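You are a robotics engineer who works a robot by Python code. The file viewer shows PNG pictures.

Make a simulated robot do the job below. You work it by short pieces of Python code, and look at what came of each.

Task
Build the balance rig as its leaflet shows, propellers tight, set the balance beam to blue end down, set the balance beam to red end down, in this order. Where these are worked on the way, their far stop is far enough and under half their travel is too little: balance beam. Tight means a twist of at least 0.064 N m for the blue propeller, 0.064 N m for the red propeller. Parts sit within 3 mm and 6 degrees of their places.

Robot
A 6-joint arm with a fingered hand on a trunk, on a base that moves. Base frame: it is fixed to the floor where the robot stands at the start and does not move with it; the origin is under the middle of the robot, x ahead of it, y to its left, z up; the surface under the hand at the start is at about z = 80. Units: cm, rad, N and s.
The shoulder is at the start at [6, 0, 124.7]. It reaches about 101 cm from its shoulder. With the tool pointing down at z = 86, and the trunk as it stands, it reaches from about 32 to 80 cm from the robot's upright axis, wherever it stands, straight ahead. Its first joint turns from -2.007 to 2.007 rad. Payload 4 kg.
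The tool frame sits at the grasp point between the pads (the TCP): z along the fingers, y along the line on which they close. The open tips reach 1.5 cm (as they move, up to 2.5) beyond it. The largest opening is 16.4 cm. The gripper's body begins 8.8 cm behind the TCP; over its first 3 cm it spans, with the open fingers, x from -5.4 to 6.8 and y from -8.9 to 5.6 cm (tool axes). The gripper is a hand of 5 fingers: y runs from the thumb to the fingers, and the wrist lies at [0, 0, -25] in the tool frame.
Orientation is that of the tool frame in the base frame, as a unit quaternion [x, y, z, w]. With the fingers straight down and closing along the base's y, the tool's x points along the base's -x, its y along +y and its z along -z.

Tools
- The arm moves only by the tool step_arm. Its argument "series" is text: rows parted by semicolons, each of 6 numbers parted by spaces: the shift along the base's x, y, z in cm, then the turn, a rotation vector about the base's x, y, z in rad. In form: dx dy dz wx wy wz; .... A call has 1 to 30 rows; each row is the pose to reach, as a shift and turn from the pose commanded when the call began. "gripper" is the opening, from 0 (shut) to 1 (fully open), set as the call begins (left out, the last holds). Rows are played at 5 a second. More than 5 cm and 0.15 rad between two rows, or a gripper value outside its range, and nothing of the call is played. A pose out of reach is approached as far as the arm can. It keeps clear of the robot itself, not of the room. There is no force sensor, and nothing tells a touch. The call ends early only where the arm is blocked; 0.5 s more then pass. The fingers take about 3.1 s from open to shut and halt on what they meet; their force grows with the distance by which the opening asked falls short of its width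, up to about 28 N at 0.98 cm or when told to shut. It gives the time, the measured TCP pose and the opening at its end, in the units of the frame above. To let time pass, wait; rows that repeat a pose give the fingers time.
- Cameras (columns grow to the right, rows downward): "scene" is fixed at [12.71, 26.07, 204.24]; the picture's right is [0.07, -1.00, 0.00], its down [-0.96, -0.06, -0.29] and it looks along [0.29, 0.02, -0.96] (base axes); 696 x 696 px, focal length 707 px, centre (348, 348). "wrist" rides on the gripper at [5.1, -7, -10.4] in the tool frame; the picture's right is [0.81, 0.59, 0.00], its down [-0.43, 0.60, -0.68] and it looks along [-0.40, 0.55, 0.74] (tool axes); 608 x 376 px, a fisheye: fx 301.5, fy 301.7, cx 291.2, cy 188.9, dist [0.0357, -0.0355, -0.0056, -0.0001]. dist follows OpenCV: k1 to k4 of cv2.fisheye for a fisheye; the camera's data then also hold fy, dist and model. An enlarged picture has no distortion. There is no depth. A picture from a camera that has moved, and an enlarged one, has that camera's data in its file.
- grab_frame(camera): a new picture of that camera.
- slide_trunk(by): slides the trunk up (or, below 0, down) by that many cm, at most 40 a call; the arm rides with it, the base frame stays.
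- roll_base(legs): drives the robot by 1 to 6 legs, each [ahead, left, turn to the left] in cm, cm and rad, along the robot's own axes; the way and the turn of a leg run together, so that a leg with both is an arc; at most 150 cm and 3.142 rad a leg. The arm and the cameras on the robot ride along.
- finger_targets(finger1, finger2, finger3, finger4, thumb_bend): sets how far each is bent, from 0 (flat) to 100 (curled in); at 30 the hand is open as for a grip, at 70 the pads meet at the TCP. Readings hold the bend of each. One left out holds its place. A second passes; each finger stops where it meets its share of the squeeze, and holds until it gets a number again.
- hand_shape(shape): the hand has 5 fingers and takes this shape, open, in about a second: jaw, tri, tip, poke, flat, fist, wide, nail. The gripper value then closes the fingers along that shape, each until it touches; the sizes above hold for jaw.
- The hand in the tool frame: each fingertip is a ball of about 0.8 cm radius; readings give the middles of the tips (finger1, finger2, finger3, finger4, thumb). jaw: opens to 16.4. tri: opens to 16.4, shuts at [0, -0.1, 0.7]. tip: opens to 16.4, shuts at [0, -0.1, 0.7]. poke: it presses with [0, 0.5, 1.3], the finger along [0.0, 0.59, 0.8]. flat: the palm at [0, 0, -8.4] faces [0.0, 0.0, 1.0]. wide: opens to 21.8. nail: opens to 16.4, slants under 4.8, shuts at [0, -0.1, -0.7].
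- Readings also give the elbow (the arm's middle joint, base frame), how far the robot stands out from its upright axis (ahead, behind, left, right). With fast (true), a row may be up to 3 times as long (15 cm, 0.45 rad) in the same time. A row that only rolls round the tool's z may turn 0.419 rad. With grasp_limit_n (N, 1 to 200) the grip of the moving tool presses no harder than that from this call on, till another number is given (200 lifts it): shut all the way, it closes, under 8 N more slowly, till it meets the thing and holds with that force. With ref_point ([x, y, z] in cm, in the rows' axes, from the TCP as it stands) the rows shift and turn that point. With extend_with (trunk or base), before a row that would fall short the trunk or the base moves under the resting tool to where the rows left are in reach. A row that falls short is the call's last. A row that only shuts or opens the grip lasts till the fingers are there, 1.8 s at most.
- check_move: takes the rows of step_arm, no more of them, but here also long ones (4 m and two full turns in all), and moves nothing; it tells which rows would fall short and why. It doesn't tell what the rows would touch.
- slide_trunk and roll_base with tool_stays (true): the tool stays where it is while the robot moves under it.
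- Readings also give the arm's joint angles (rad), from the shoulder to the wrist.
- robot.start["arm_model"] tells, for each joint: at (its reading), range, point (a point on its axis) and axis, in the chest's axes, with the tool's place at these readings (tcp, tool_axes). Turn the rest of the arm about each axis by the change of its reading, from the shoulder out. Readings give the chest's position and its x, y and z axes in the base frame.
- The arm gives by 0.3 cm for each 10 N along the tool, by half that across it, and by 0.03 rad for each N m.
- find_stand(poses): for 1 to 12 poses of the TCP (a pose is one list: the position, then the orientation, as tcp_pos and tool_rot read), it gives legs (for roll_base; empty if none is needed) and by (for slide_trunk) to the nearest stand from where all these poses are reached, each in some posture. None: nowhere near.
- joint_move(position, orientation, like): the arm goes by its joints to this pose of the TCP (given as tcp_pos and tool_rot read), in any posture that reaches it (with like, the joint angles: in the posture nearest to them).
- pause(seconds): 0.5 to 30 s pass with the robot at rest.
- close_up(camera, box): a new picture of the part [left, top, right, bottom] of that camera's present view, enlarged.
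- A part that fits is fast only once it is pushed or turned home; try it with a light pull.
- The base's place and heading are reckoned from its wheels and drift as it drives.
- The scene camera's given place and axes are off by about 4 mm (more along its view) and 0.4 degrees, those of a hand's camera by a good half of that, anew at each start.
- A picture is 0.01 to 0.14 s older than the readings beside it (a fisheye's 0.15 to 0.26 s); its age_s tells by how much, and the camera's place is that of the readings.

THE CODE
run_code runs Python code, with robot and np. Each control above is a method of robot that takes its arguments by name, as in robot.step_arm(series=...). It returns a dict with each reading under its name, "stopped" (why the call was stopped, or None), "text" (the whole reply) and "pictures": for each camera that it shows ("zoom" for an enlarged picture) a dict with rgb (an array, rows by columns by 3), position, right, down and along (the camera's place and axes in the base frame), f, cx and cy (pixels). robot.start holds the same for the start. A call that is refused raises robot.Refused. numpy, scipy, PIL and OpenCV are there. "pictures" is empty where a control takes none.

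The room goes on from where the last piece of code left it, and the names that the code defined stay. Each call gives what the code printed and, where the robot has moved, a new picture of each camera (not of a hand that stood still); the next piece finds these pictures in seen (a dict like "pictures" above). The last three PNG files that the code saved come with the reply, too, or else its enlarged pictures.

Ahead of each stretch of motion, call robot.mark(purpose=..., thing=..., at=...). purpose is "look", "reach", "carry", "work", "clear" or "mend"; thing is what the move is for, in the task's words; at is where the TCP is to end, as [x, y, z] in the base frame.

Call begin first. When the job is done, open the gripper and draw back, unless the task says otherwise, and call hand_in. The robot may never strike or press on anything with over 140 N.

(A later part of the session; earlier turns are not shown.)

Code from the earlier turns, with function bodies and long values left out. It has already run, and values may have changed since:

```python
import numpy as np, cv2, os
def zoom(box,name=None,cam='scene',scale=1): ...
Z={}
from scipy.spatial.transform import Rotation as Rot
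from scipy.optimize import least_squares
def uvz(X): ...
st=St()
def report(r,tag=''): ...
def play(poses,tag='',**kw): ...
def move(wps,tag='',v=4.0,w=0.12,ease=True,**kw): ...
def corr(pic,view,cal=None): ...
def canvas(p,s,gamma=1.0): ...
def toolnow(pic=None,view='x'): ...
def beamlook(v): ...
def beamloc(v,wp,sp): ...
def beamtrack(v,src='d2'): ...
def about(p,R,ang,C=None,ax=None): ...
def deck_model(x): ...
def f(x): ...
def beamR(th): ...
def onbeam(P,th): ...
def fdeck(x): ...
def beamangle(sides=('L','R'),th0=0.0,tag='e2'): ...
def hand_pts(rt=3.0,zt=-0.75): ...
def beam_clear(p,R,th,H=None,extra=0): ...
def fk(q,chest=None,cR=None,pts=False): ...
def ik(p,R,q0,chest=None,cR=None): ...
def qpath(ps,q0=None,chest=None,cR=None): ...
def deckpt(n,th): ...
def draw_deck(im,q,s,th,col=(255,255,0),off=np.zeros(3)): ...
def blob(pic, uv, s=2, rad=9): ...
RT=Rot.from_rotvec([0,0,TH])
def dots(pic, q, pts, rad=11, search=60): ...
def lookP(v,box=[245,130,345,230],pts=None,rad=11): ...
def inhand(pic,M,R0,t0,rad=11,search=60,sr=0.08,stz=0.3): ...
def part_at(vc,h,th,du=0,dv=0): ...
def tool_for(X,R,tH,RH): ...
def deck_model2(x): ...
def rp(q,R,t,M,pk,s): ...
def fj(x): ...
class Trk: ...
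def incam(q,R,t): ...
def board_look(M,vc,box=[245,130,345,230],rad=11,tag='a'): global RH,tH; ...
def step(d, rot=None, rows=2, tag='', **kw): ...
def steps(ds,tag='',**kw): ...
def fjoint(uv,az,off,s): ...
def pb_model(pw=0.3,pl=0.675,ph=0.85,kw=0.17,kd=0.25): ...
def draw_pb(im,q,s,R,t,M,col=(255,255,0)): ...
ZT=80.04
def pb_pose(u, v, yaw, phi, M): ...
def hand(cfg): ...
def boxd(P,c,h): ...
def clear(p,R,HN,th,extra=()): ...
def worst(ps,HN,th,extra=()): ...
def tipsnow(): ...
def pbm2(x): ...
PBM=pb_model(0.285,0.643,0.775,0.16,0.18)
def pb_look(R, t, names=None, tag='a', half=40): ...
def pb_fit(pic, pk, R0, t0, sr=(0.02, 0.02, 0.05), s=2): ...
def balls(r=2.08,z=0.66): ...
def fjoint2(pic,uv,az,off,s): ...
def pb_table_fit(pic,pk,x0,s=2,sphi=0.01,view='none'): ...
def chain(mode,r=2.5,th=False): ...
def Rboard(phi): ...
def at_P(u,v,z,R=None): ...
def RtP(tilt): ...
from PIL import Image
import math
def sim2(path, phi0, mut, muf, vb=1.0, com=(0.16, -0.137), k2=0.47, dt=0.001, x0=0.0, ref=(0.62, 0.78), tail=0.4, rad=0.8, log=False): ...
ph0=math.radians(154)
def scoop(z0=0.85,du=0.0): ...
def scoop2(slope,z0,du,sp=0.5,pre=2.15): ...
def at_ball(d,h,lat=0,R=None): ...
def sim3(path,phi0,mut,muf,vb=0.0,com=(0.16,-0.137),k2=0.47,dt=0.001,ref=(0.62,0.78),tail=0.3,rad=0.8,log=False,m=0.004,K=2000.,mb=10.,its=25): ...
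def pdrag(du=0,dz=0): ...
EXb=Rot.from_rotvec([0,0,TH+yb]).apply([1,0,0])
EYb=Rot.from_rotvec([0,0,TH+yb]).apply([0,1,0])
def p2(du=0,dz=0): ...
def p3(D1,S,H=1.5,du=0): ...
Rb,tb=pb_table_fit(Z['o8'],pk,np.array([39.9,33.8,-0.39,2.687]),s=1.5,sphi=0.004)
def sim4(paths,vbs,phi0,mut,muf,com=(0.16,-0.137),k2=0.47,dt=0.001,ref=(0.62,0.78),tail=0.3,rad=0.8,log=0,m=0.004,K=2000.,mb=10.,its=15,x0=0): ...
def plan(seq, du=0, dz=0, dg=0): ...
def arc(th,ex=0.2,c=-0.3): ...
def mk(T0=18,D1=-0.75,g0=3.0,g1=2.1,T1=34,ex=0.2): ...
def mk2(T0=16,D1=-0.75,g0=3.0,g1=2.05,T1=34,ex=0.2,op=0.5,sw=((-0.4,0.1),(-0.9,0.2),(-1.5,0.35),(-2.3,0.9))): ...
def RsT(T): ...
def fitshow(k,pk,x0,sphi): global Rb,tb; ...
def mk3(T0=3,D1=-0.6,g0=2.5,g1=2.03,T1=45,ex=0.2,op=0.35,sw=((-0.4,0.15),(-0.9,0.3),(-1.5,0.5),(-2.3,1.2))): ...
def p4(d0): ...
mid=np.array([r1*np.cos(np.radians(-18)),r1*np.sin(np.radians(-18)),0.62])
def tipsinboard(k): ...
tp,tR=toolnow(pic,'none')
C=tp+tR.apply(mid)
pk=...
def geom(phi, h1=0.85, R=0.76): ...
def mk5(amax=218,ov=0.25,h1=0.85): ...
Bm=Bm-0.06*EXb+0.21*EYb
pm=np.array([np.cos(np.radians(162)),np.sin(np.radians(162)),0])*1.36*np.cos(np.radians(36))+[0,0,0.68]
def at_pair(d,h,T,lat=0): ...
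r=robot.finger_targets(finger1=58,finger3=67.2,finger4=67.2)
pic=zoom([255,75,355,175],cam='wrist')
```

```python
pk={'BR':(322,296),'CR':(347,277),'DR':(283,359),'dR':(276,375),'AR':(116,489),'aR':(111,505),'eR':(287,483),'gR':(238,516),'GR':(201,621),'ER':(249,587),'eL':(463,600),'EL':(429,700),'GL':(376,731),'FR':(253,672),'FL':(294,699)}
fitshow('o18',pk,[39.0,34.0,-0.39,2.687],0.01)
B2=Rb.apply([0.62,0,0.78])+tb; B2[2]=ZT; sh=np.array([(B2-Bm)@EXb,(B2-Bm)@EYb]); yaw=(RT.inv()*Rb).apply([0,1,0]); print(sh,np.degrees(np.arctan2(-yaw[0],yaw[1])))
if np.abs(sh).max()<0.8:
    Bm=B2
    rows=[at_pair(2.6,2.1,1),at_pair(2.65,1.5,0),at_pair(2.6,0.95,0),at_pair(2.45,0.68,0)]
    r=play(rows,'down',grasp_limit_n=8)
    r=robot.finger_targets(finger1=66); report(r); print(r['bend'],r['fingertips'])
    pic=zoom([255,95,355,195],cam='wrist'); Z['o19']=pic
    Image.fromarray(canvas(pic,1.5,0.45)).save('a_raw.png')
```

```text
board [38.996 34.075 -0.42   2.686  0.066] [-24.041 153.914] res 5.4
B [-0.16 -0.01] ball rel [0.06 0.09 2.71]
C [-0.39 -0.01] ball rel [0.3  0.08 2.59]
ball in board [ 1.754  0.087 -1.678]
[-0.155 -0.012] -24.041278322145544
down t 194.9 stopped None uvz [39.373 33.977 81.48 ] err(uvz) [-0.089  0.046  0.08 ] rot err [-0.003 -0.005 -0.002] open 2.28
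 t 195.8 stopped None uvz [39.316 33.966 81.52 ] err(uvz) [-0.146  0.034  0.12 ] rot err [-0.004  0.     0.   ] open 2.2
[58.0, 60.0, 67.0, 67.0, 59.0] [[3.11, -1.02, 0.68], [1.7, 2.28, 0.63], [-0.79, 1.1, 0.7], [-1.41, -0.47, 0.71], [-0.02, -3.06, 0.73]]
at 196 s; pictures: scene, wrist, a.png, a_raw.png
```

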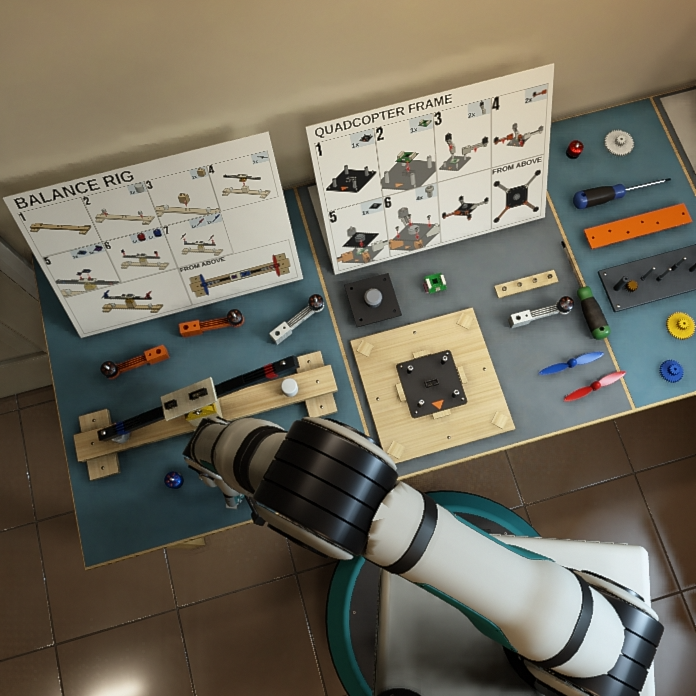

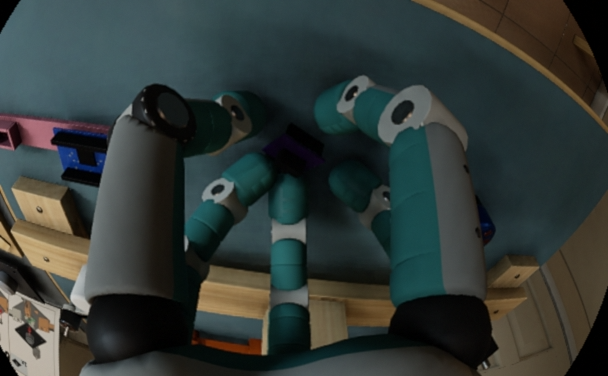

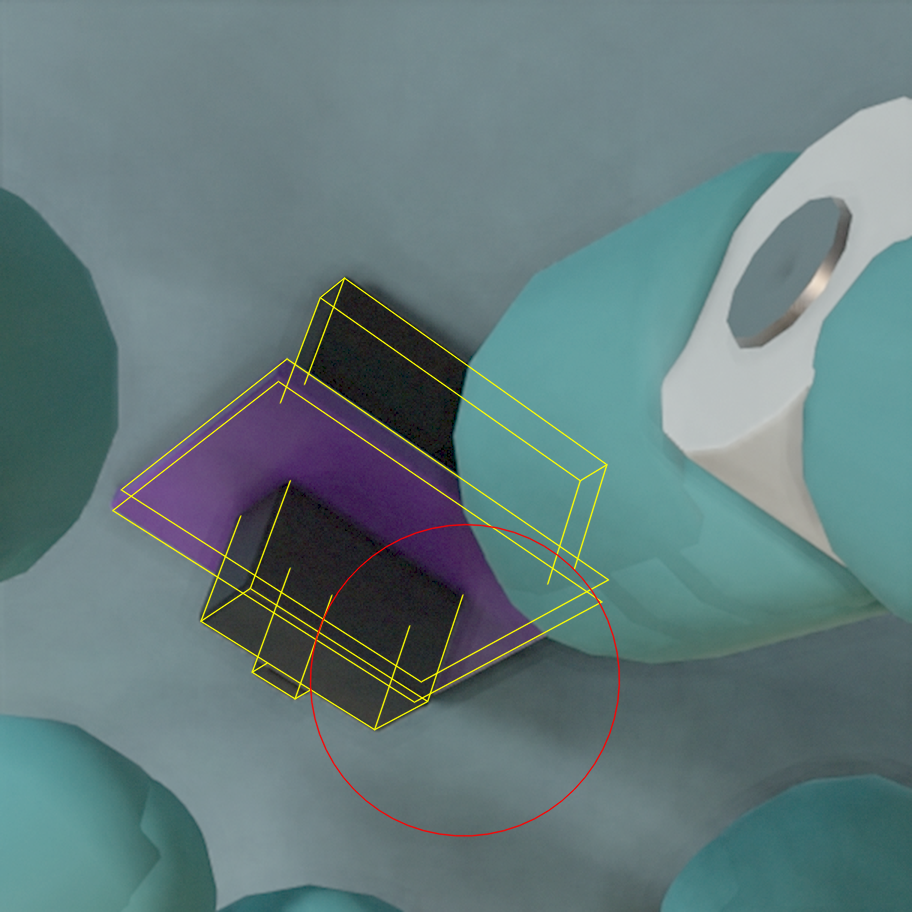

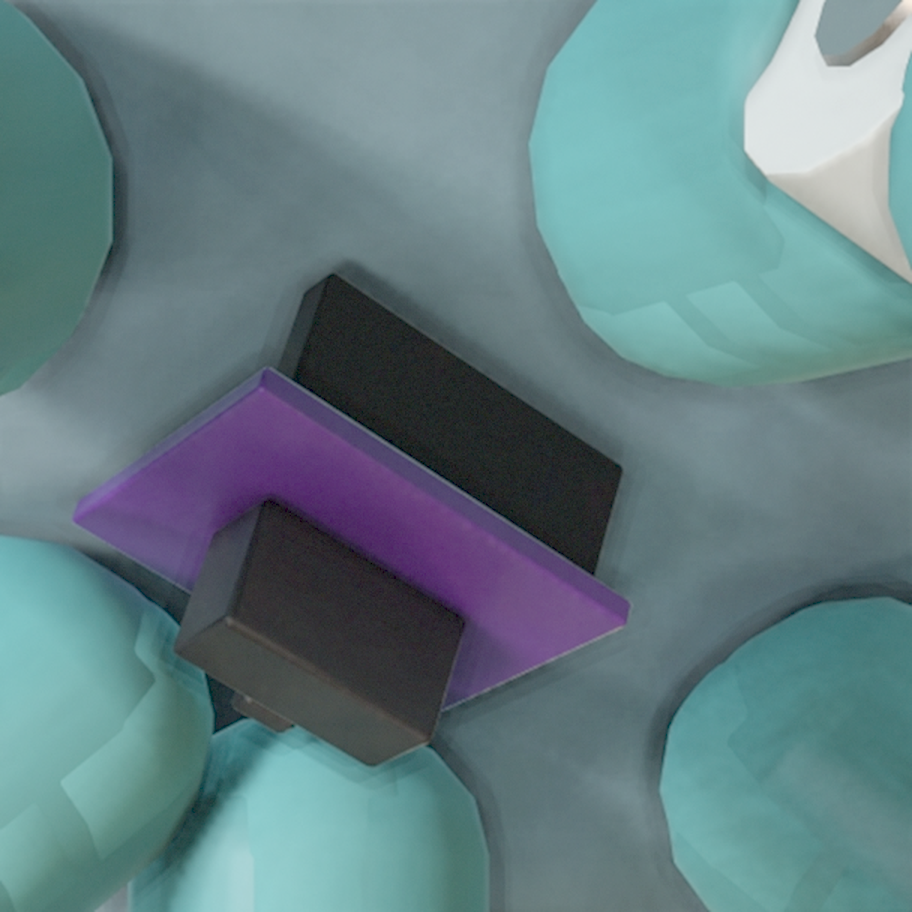

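```python
r=play([at_pair(2.42,0.76,-2),at_pair(2.42,0.76,-3.5)],'t')
r=robot.finger_targets(finger1=66); report(r); print(r['bend'],r['fingertips'])
pic=zoom([255,95,355,195],cam='wrist'); Z['o19']=pic
Image.fromarray(canvas(pic,1.5,0.45)).save('a_raw.png')
```

```text
t t 196.7 stopped None uvz [39.404 34.094 81.79 ] err(uvz) [-0.071  0.167  0.244] rot err [ 0.    -0.003 -0.002] open 2.1
 t 197.9 stopped None uvz [39.385 34.1   81.8  ] err(uvz) [-0.09   0.174  0.254] rot err [ 0.    -0.003 -0.002] open 1.81
[61.0, 60.0, 67.0, 67.0, 59.0] [[2.34, -0.71, 0.68], [1.7, 2.28, 0.63], [-0.79, 1.1, 0.7], [-1.41, -0.47, 0.71], [-0.02, -3.06, 0.73]]
at 198 s; pictures: scene, wrist, a_raw.png
```

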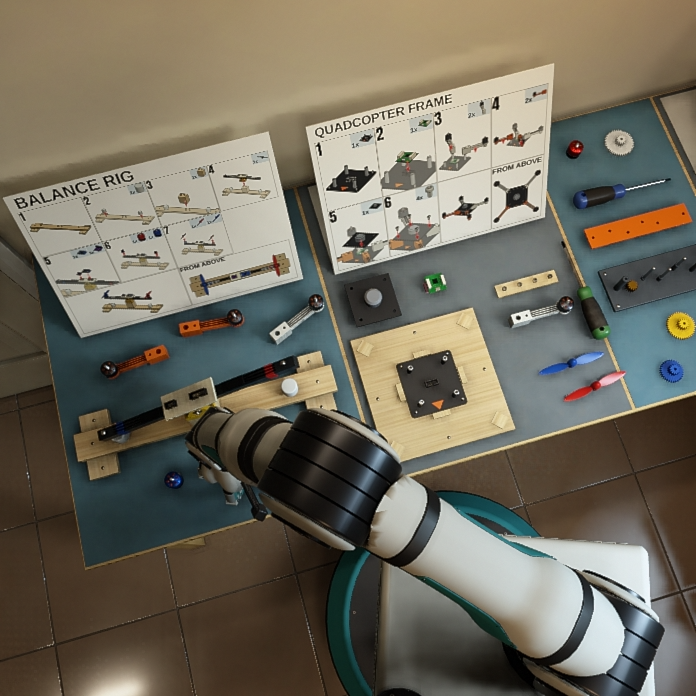

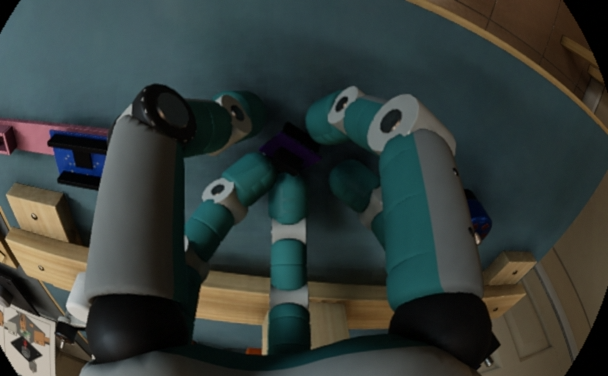

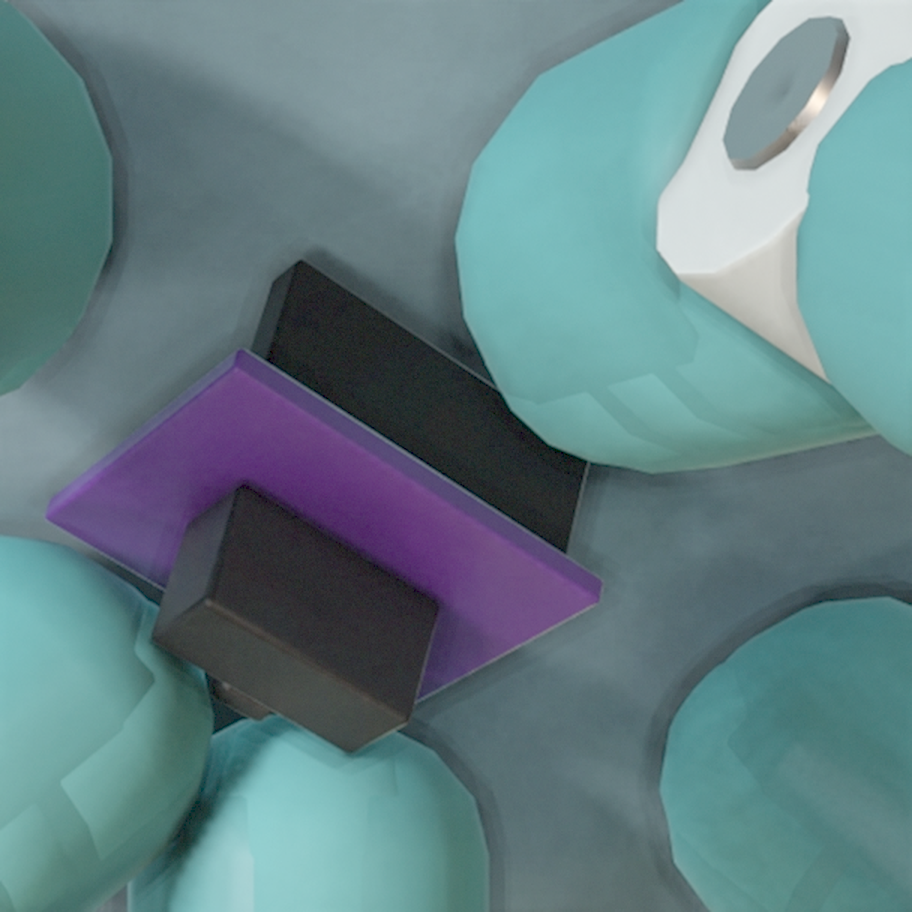

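```python
r=robot.finger_targets(finger1=68.5); report(r); print(r['bend'],r['fingertips'])
pic=zoom([255,95,355,195],cam='wrist'); Z['o20']=pic
Image.fromarray(canvas(pic,1.5,0.45)).save('a_raw.png')
```

```text
t 199.2 stopped None uvz [39.385 34.1   81.8  ] err(uvz) [-0.09   0.174  0.254] rot err [ 0.    -0.003 -0.002] open 1.56
[64.0, 60.0, 67.0, 67.0, 59.0] [[1.85, -0.58, 0.76], [1.7, 2.28, 0.63], [-0.79, 1.1, 0.7], [-1.41, -0.45, 0.66], [-0.02, -3.06, 0.73]]
at 199 s; pictures: scene, wrist, a_raw.png
```

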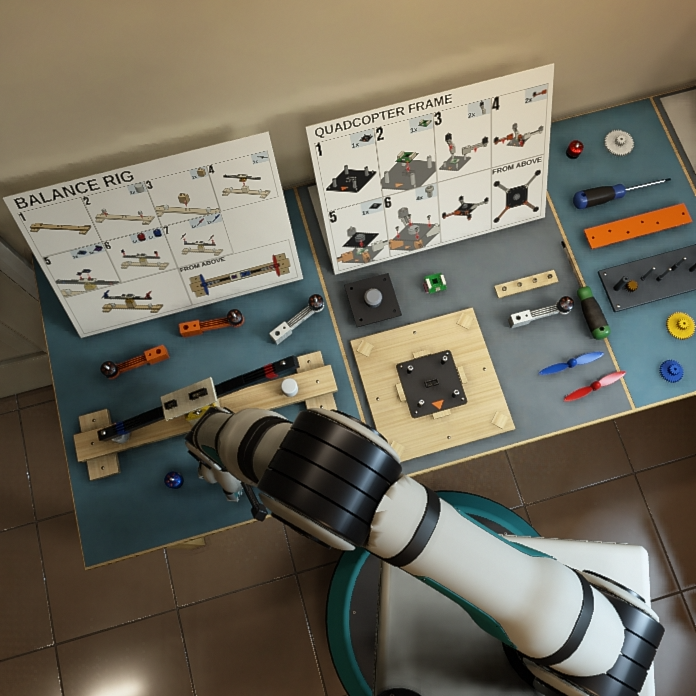

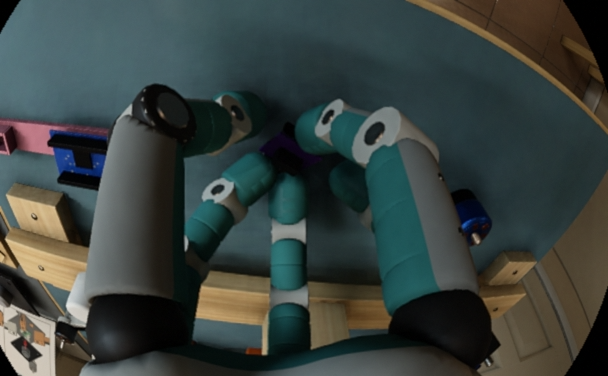

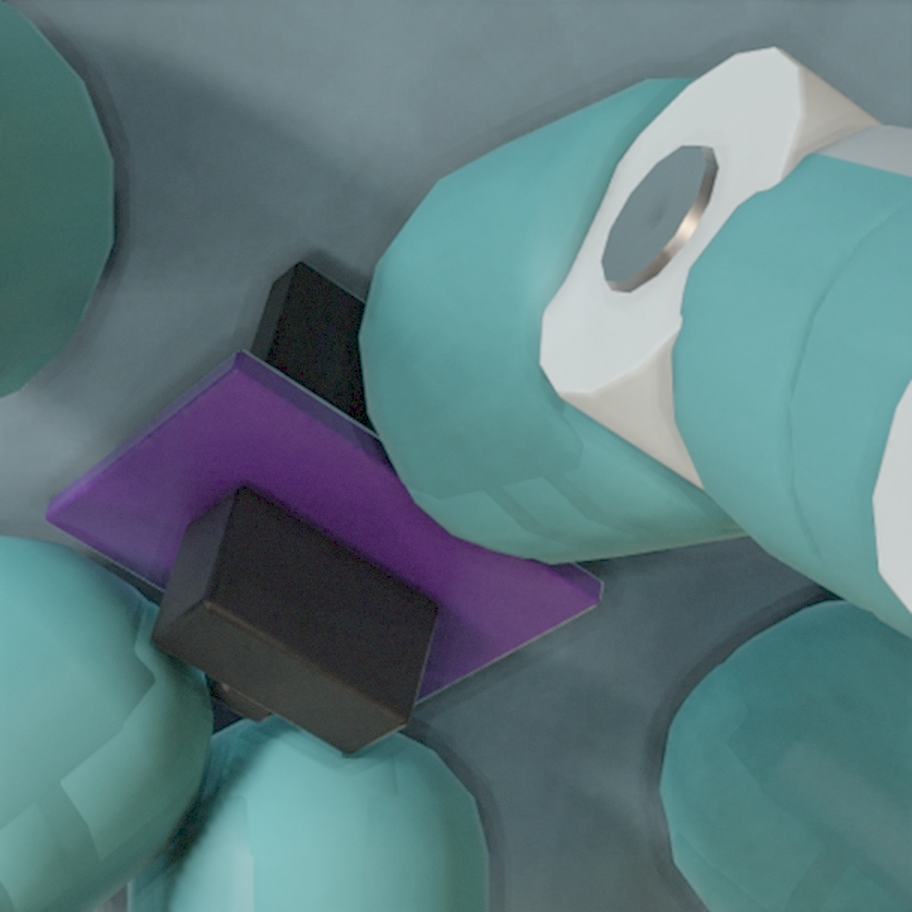

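```python
pk={'BR':(274,282),'CR':(301,260),'DR':(242,350),'dR':(235,367),'AR':(51,502),'aR':(45,518),'eR':(243,487),'gR':(191,523),'GR':(152,638),'ER':(207,601),'eL':(439,607),'EL':(408,724),'GL':(350,755),'DL':(604,586),'dL':(599,604)}
fitshow('o20',pk,[39.0,34.0,-0.39,2.687],0.05); tipsinboard('o20')
tp,tR=toolnow(Z['o20'],'none'); print(uvz(tp-st.p))
```

```text
board [38.822 34.064 -0.422  2.678  0.069] [-24.172 153.447] res 6.6
B [-0.16 -0.07] ball rel [-0.04  0.16  1.09]
C [-0.39 -0.07] ball rel [0.19 0.15 0.97]
ball in board [ 1.15   0.159 -0.174]
f1 in board [1.7  0.16 0.21] h 1.01 dist plug [1.46] pcb [0.75]
f2 in board [ 0.87  2.86 -0.29] h 1.08 dist plug [2.29] pcb [1.69]
f3 in board [-1.04  1.02 -1.03] h 0.89 dist plug [0.85] pcb [0.87]
f4 in board [-1.17 -0.64 -1.12] h 0.92 dist plug [0.9] pcb [0.98]
th in board [ 0.72 -2.75 -0.24] h 0.97 dist plug [2.15] pcb [1.57]
[-0.202  0.175  0.146]
at 199 s; pictures: a.png
```

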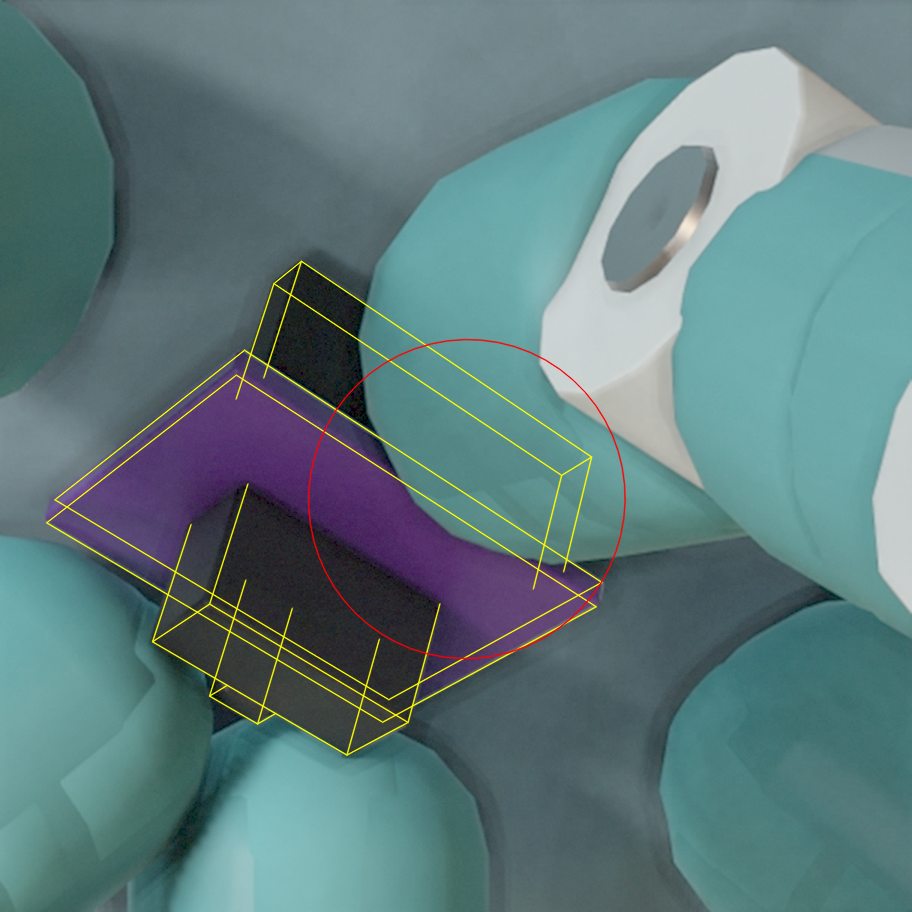

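```python
def rollrow(a,dd=0.1,dh=-0.08):
    P,F,g_,T_=geom(math.radians(a),0.92,0.8); return at_pair(-0.39+P[0]+dd,P[1]+dh,T_,0.0),g_,T_
rows=[rollrow(a)[0] for a in (157,162,168,175,182,189,195,200,204)]; print([np.round(rollrow(a)[1:],2) for a in(154,180,204,220)])
robot.mark(purpose='mend',thing='purple board',at=list(map(float,rows[-1][0])))
r=play(rows,'roll'); print(r['bend'],r['fingertips'])
pic=zoom([255,95,355,195],cam='wrist'); Z['o21']=pic
Image.fromarray(canvas(pic,1.5,0.45)).save('a_raw.png'); zoom([200,430,280,510],'b.png')
```

```text
[array([ 3.02, -1.46]), array([ 2.92, 16.3 ]), array([ 2.72, 32.13]), array([ 2.42, 42.66])]
roll t 202.0 stopped None uvz [37.625 34.611 82.61 ] err(uvz) [-0.084 -0.051  0.295] rot err [ 0.005 -0.002  0.004] open 1.45
[65.0, 60.0, 68.0, 67.0, 59.0] [[1.54, -0.58, 0.86], [1.7, 2.28, 0.63], [-0.63, 1.23, 0.62], [-1.27, -0.58, 0.74], [-0.02, -3.06, 0.73]]
at 202 s; pictures: scene, wrist, a_raw.png, b.png
```

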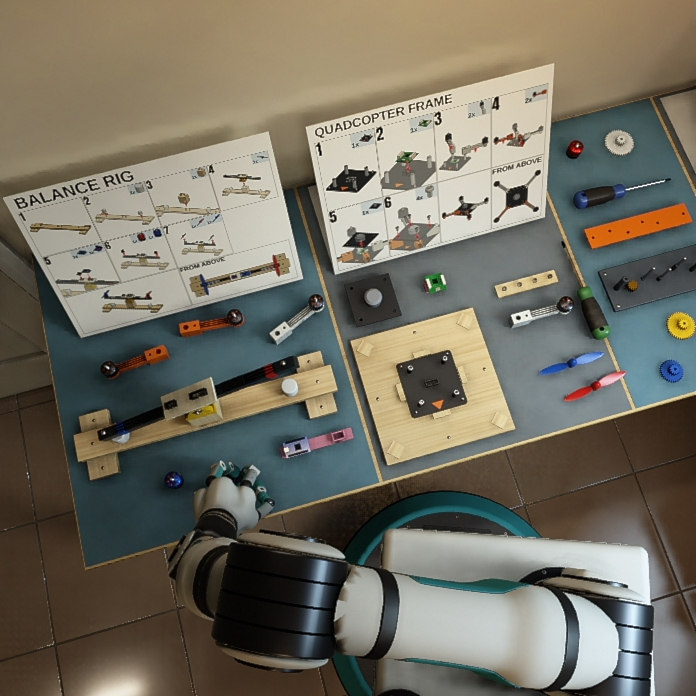

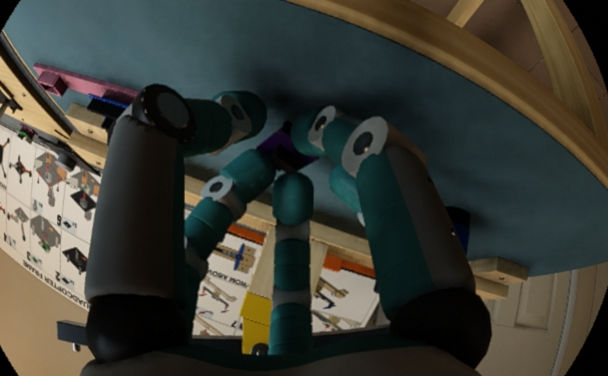

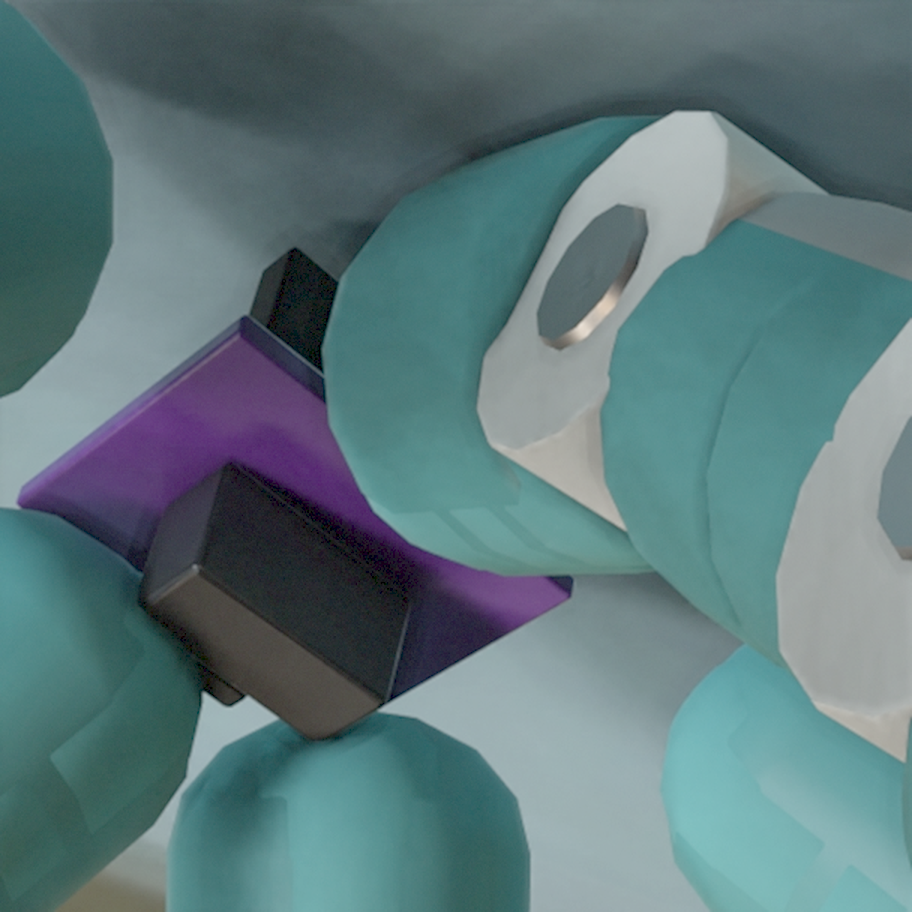

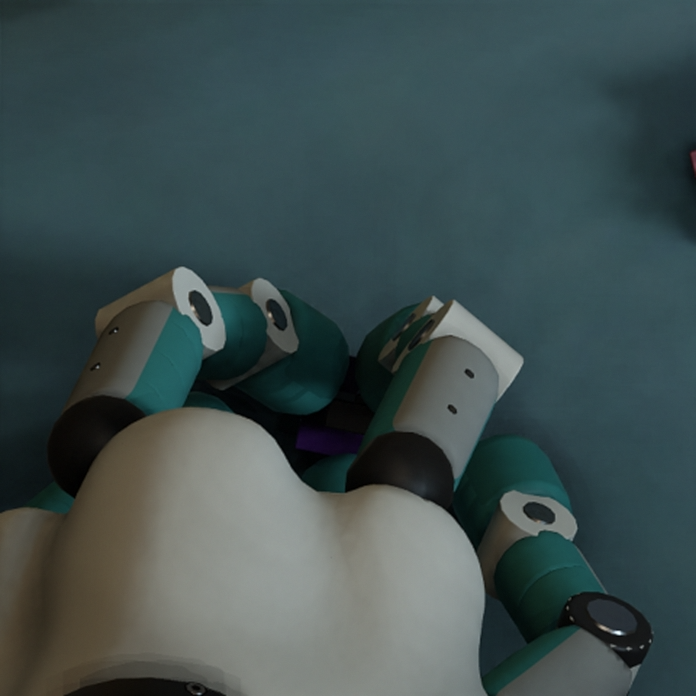

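```python
pk={'BR':(264,270),'CR':(295,246),'DR':(246,314),'dR':(241,334),'AR':(22,489),'aR':(18,503),'eR':(231,461),'gR':(162,515),'GR':(139,602),'ER':(197,567),'eL':(410,605),'EL':(386,702),'GL':(322,741),'DL':(572,577),'dL':(571,597),'FL':(229,707)}
def freefit(k,pk,R0,t0):
    global Rb,tb
    q=corr(Z[k],'none')
    def g(x): return rp(q,R0*Rot.from_rotvec(x[3:]),t0+x[:3],PBM,pk,1.5)/2
    r=least_squares(g,np.zeros(6),x_scale=[1,1,1,.1,.1,.1],loss='soft_l1'); Rb=R0*Rot.from_rotvec(r.x[3:]); tb=t0+r.x[:3]
    x=Rb.apply([1,0,0]); print('phi',(np.degrees(np.arctan2(x[2],x@EXb))%360).round(1),'y axis',np.round([Rb.apply([0,1,0])@e for e in(EXb,EYb,[0,0,1])],3),'res',np.abs(r.fun*2).max().round(1))
    for n in('CL','CR','dL','dR'): X=Rb.apply(PBM[n])+tb; print(n,np.round([(X-Bm)@EXb,(X-Bm)@EYb,X[2]-ZT],2))
    im=canvas(Z[k],1.5,0.45); draw_pb(im,q,1.5,Rb,tb,PBM); Image.fromarray(im).save('a.png')
R0,t0=pb_pose(38.3,34.2,-0.4,3.45,PBM); freefit('o21',pk,R0,t0); tipsinboard('o21')
```

```text
phi 196.9 y axis [0.076 0.993 0.091] res 9.9
CL [-0.56  0.87  0.35]
CR [-0.71 -1.1   0.17]
dL [-0.91  1.    1.23]
dR [-1.09 -1.33  1.02]
f1 in board [ 1.56  0.05 -0.1 ] h 0.91 dist plug [1.28] pcb [0.58]
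f2 in board [ 1.2   2.89 -0.36] h 1.51 dist plug [2.42] pcb [1.74]
f3 in board [-0.79  1.39 -0.95] h 2.51 dist plug [0.9] pcb [0.82]
f4 in board [-1.06 -0.51 -0.96] h 2.43 dist plug [0.77] pcb [0.8]
th in board [ 0.62 -2.69 -0.57] h 1.38 dist plug [2.07] pcb [1.57]
at 202 s; pictures: a.png
```

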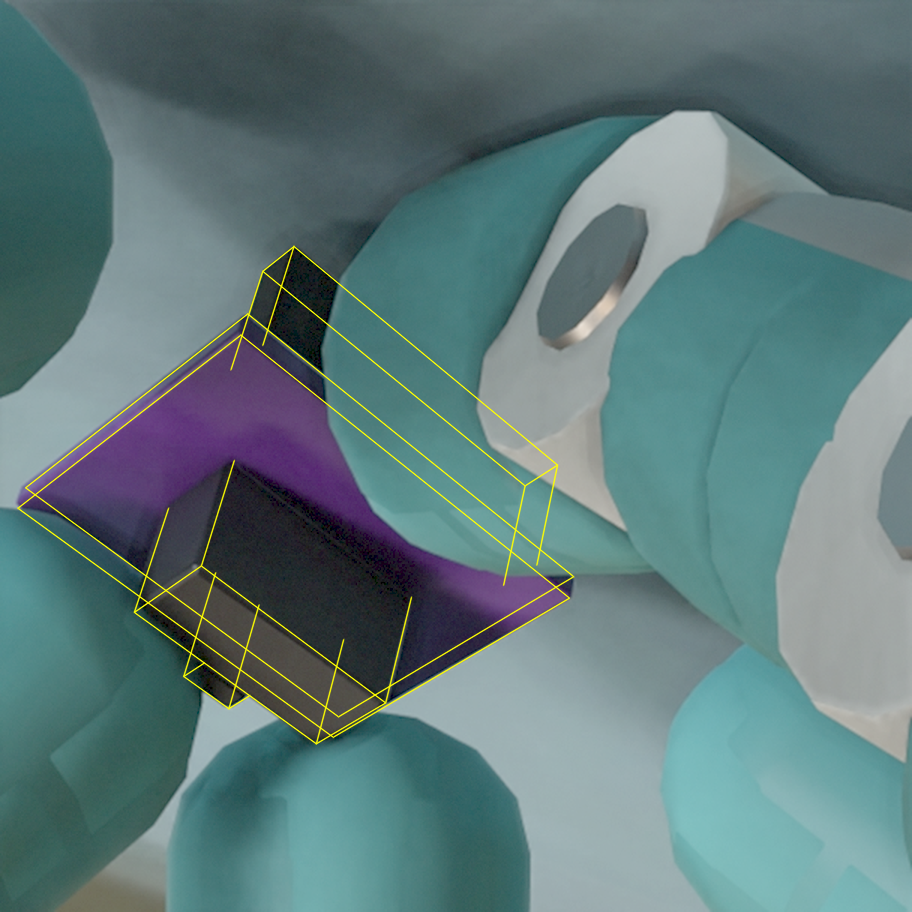

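```python
rows=[rollrow(a,dh=dh)[0] for a,dh in ((207,-0.06),(211,-0.03),(215,0.0),(219,0.03),(222,0.05),(224,0.06))]
r=play(rows,'roll'); print(r['bend'],r['fingertips'])
pic=zoom([255,95,355,195],cam='wrist'); Z['o22']=pic
Image.fromarray(canvas(pic,1.5,0.45)).save('a_raw.png'); zoom([200,430,280,510],'b.png')
```

```text
roll t 203.8 stopped None uvz [36.967 35.058 82.59 ] err(uvz) [0.028 0.075 0.225] rot err [-0.004 -0.002 -0.002] open 1.43
[68.0, 60.0, 67.0, 67.0, 59.0] [[1.18, -0.38, 0.69], [1.7, 2.28, 0.63], [-1.03, 1.09, 0.64], [-1.39, -0.34, 0.64], [-0.02, -3.06, 0.73]]
at 204 s; pictures: scene, wrist, a_raw.png, b.png
```

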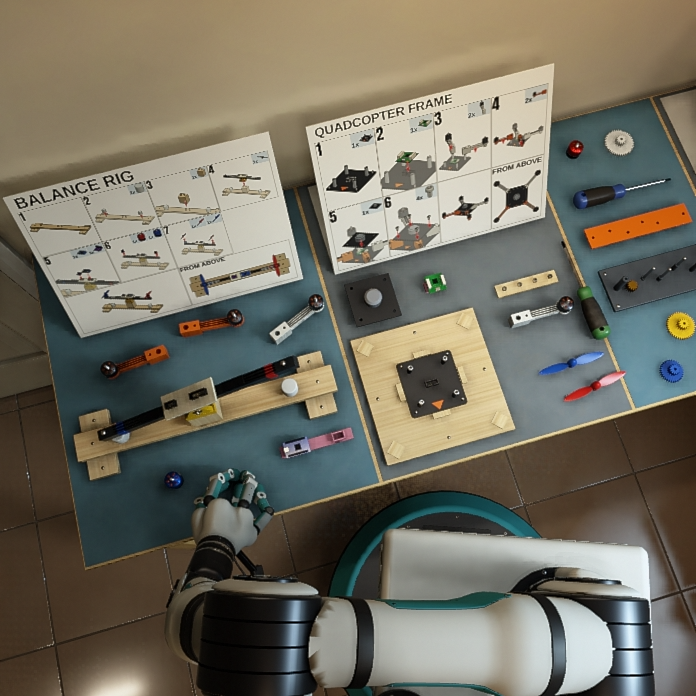

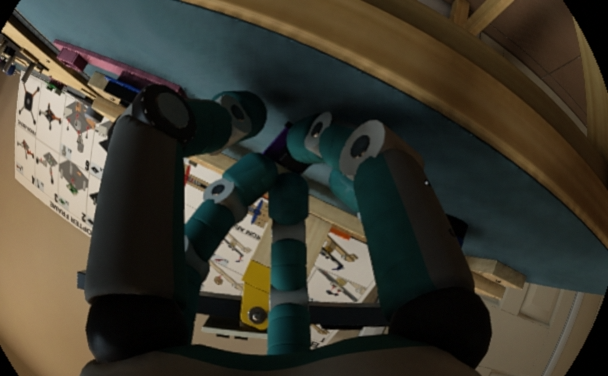

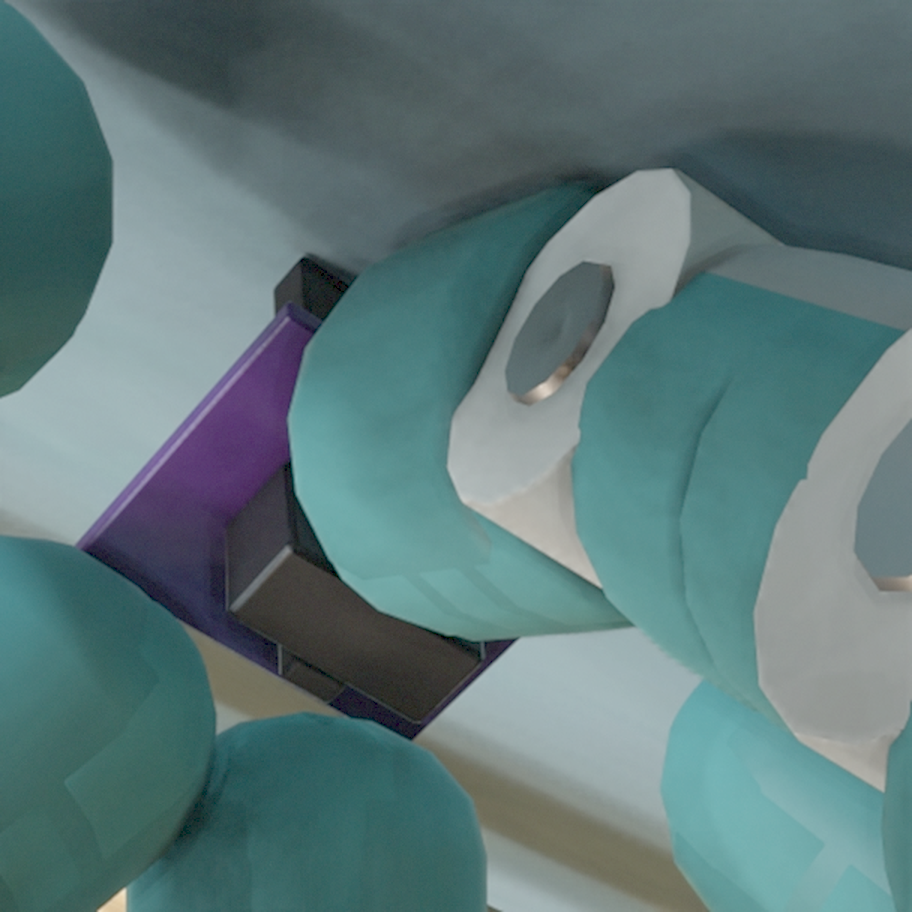

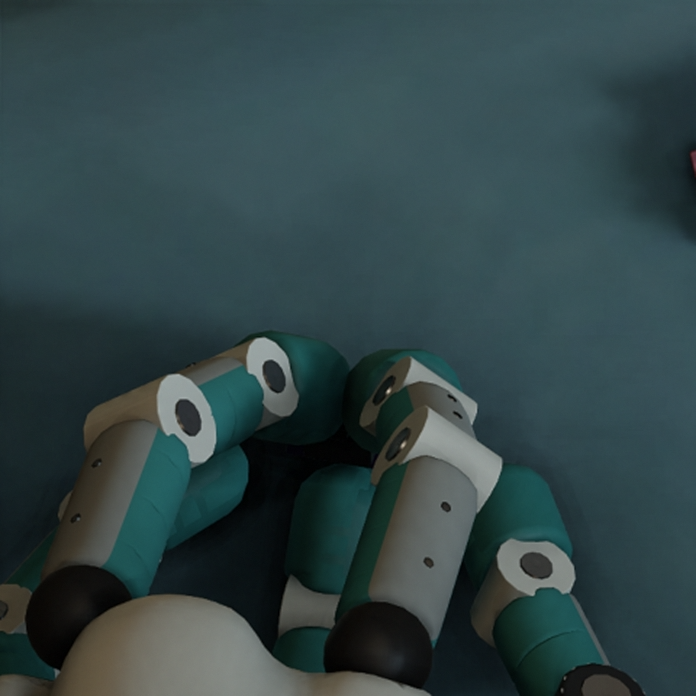

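```python
pk={'BR':(275,291),'CR':(305,255),'DR':(290,302),'GR':(230,612),'ER':(289,547),'gR':(226,526),'EL':(482,659),'GL':(417,721),'FR':(280,673),'FL':(327,702)}
R0,t0=pb_pose(37.6,34.6,-0.4,3.95,PBM); freefit('o22',pk,R0,t0); tipsinboard('o22')
```

```text
phi 225.3 y axis [ 0.037  0.999 -0.001] res 3.4
CL [-0.41  1.24 -0.04]
CR [-0.48 -0.74 -0.04]
dL [-1.14  1.45  0.55]
dR [-1.23 -0.9   0.55]
f1 in board [ 1.11 -0.19 -1.05] h 1.09 dist plug [0.83] pcb [0.9]
f2 in board [ 0.85  2.51 -1.19] h 1.37 dist plug [1.96] pcb [1.68]
f3 in board [-1.43  0.59 -1.15] h 2.96 dist plug [1.16] pcb [1.08]
f4 in board [-1.37 -0.88 -1.1 ] h 2.89 dist plug [1.12] pcb [1.02]
th in board [ 0.72 -3.1  -0.94] h 1.29 dist plug [2.49] pcb [2.07]
at 204 s; pictures: a.png
```

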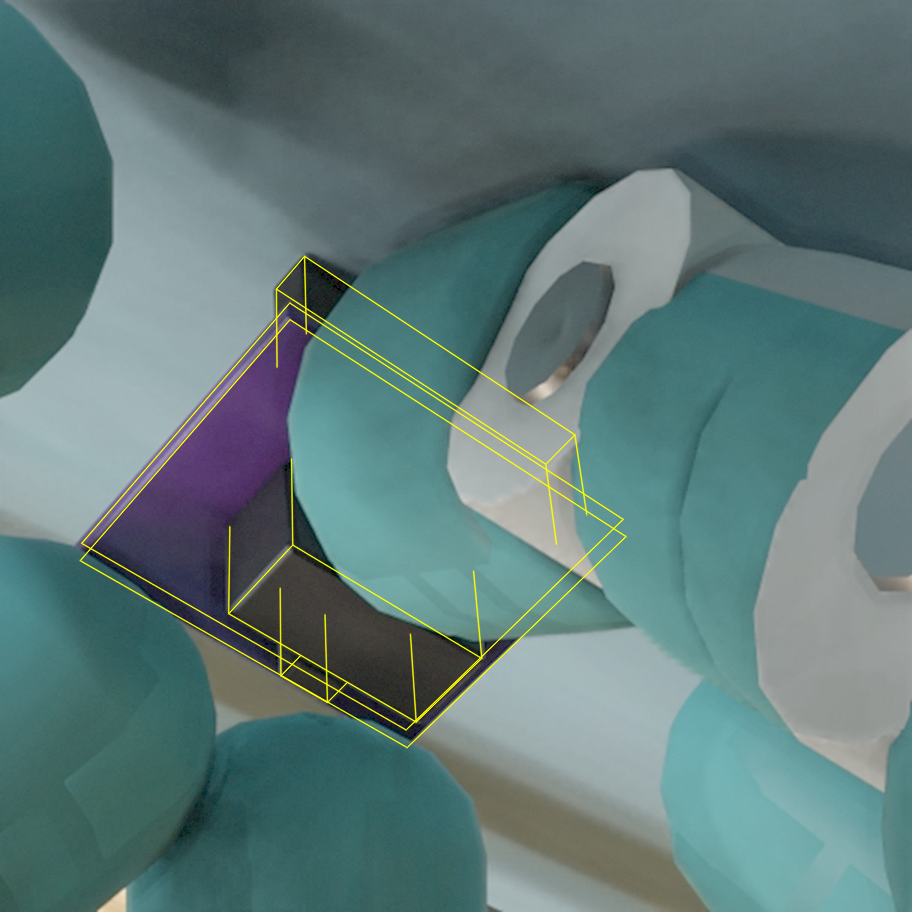

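```python
r=robot.finger_targets(finger3=60,finger4=60); report(r); print(r['bend'],r['fingertips'])
p0,R0_=st.p.copy(),st.R
rows=[(p0+EXb*a+[0,0,b],R0_) for a,b in((-0.3,0),(-0.9,0.0),(-1.7,0.05),(-2.3,0.3),(-2.6,0.9),(-2.5,1.6))]
robot.mark(purpose='mend',thing='purple board',at=list(map(float,rows[-1][0])))
r=play(rows,'back',grasp_limit_n=200); print(r['bend'],r['fingertips'])
pic=zoom([215,105,335,225],cam='wrist'); Z['o23']=pic
Image.fromarray(canvas(pic,1.5,0.45)).save('a_raw.png'); zoom([200,430,280,510],'b.png')
```

```text
t 205.1 stopped None uvz [36.97  35.068 82.61 ] err(uvz) [0.031 0.084 0.245] rot err [-0.004 -0.003  0.001] open 1.43
[68.0, 60.0, 63.0, 63.0, 59.0] [[1.18, -0.38, 0.69], [1.7, 2.28, 0.63], [-1.33, 1.67, 0.69], [-2.02, -0.72, 0.71], [-0.02, -3.06, 0.73]]
back t 206.8 stopped None uvz [34.547 35.805 84.29 ] err(uvz) [-0.085 -0.141  0.325] rot err [-0.003 -0.003 -0.001] open 1.44
[68.0, 60.0, 60.0, 60.0, 59.0] [[1.18, -0.38, 0.69], [1.7, 2.28, 0.63], [-1.7, 2.34, 0.62], [-2.72, -0.88, 0.68], [0.02, -3.09, 0.69]]
at 207 s; pictures: scene, wrist, a_raw.png, b.png
```

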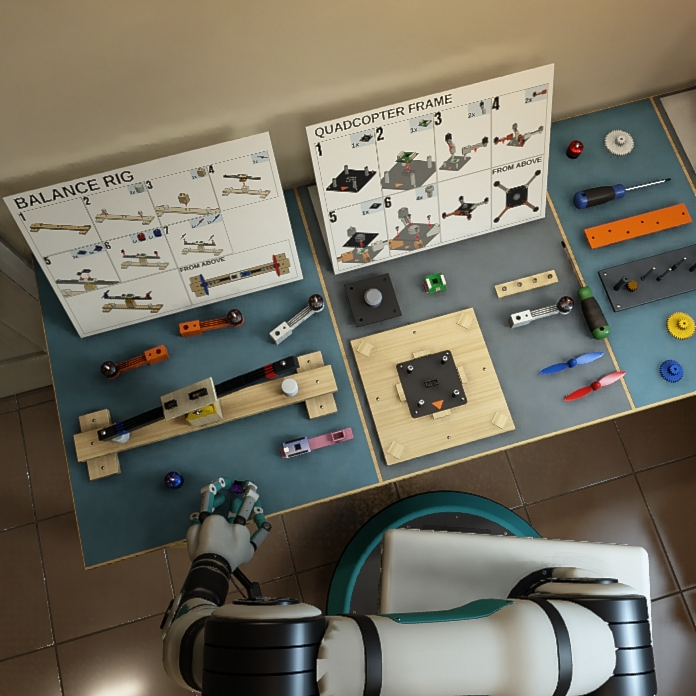

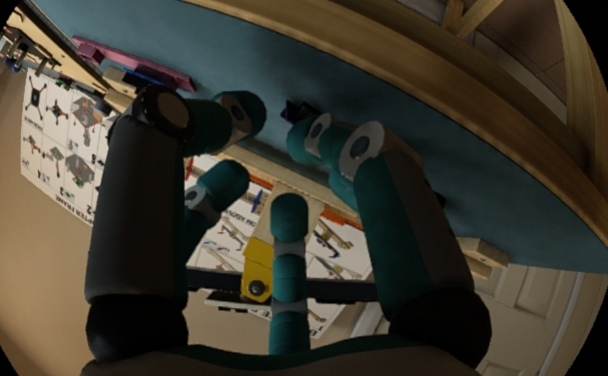

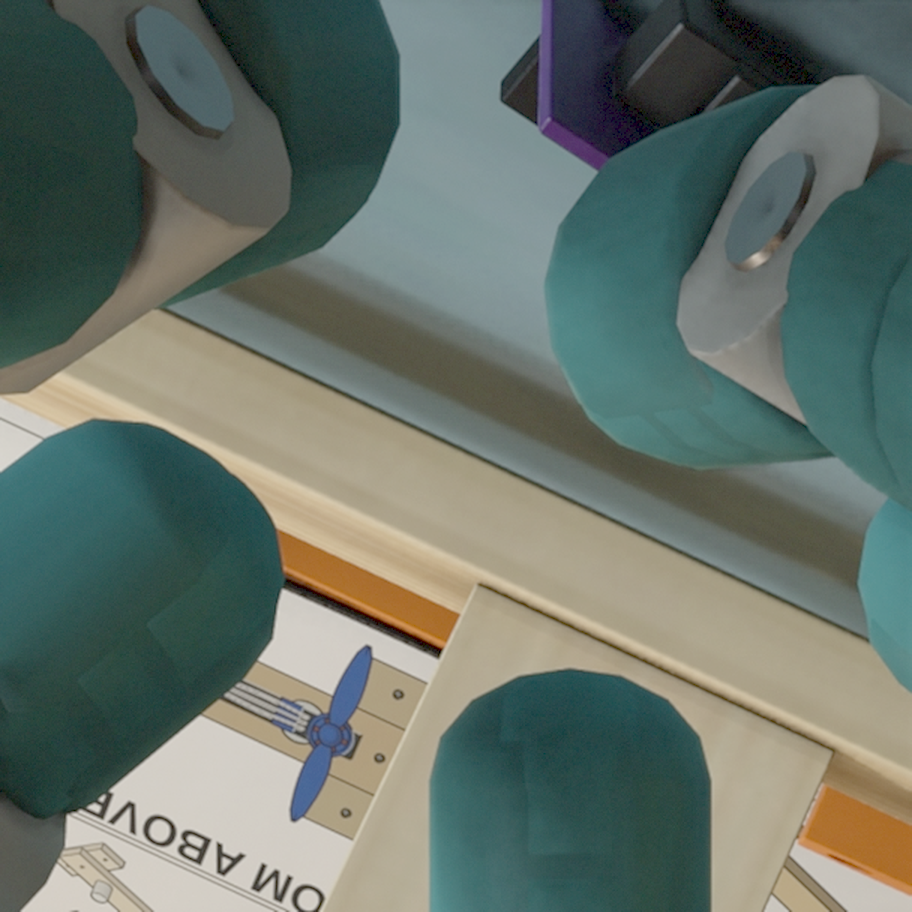

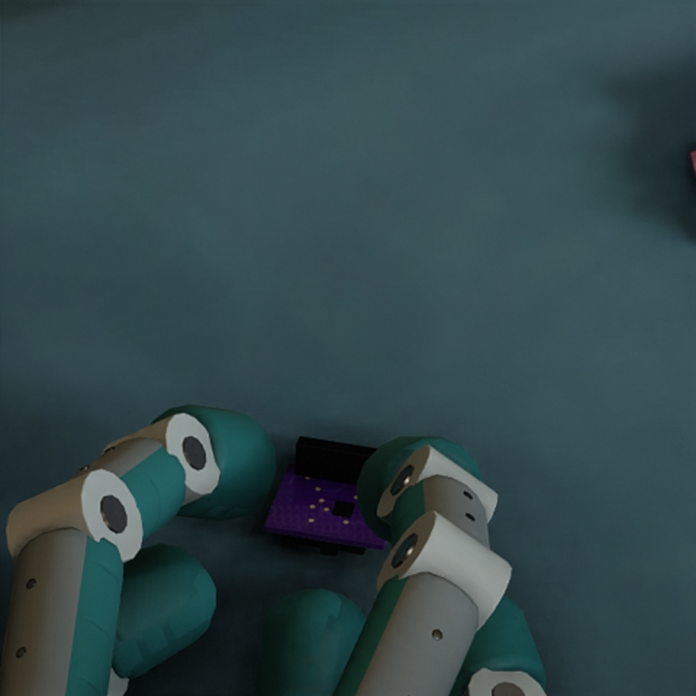

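```python
pic=zoom([255,65,345,155],cam='wrist'); Z['o24']=pic
Image.fromarray(canvas(pic,1.5,0.4)).save('a_raw.png')
phD=math.radians(312)
def su(du,dz,u0=0.3,u1=-0.55):
    return [(0,u0+du+0.1,2.7+dz),(0.2,u0+du,2.33+dz),(0.5,(u0+u1)/2+du,2.1+dz),(0.8,u1+du,1.72+dz),(1.0,u1+du,1.72+dz)]
for mut,muf in((0.15,0.1),(0.25,0.2),(0.3,0.5),(0.45,1.0)):
    print(mut,muf,[sim3(su(du,dz),phD,mut,muf,ref=(-0.98,0),its=10) for du,dz in((0,0),(0.2,0),(-0.2,0),(0,0.15),(0,-0.1))])
```

```text
0.15 0.1 [(360, -0.0, 1, 3), (312, -0.6, 0, 5), (361, -0.0, 0, 3), (360, -0.0, 0, 3), (360, -0.0, 3, 4)]
0.25 0.2 [(361, -0.0, 1, 4), (360, 0.0, 1, 4), (361, -0.0, 1, 4), (360, 0.0, 0, 3), (363, -0.0, 3, 4)]
0.3 0.5 [(361, -0.0, 1, 4), (360, 0.0, 1, 4), (361, 0.3, 2, 7), (360, 0.4, 2, 10), (366, -0.1, 3, 4)]
0.45 1.0 [(361, 0.1, 2, 4), (361, 0.2, 1, 4), (361, 0.3, 3, 9), (360, 0.5, 3, 11), (367, 0.0, 3, 6)]
at 207 s; pictures: a_raw.png
```

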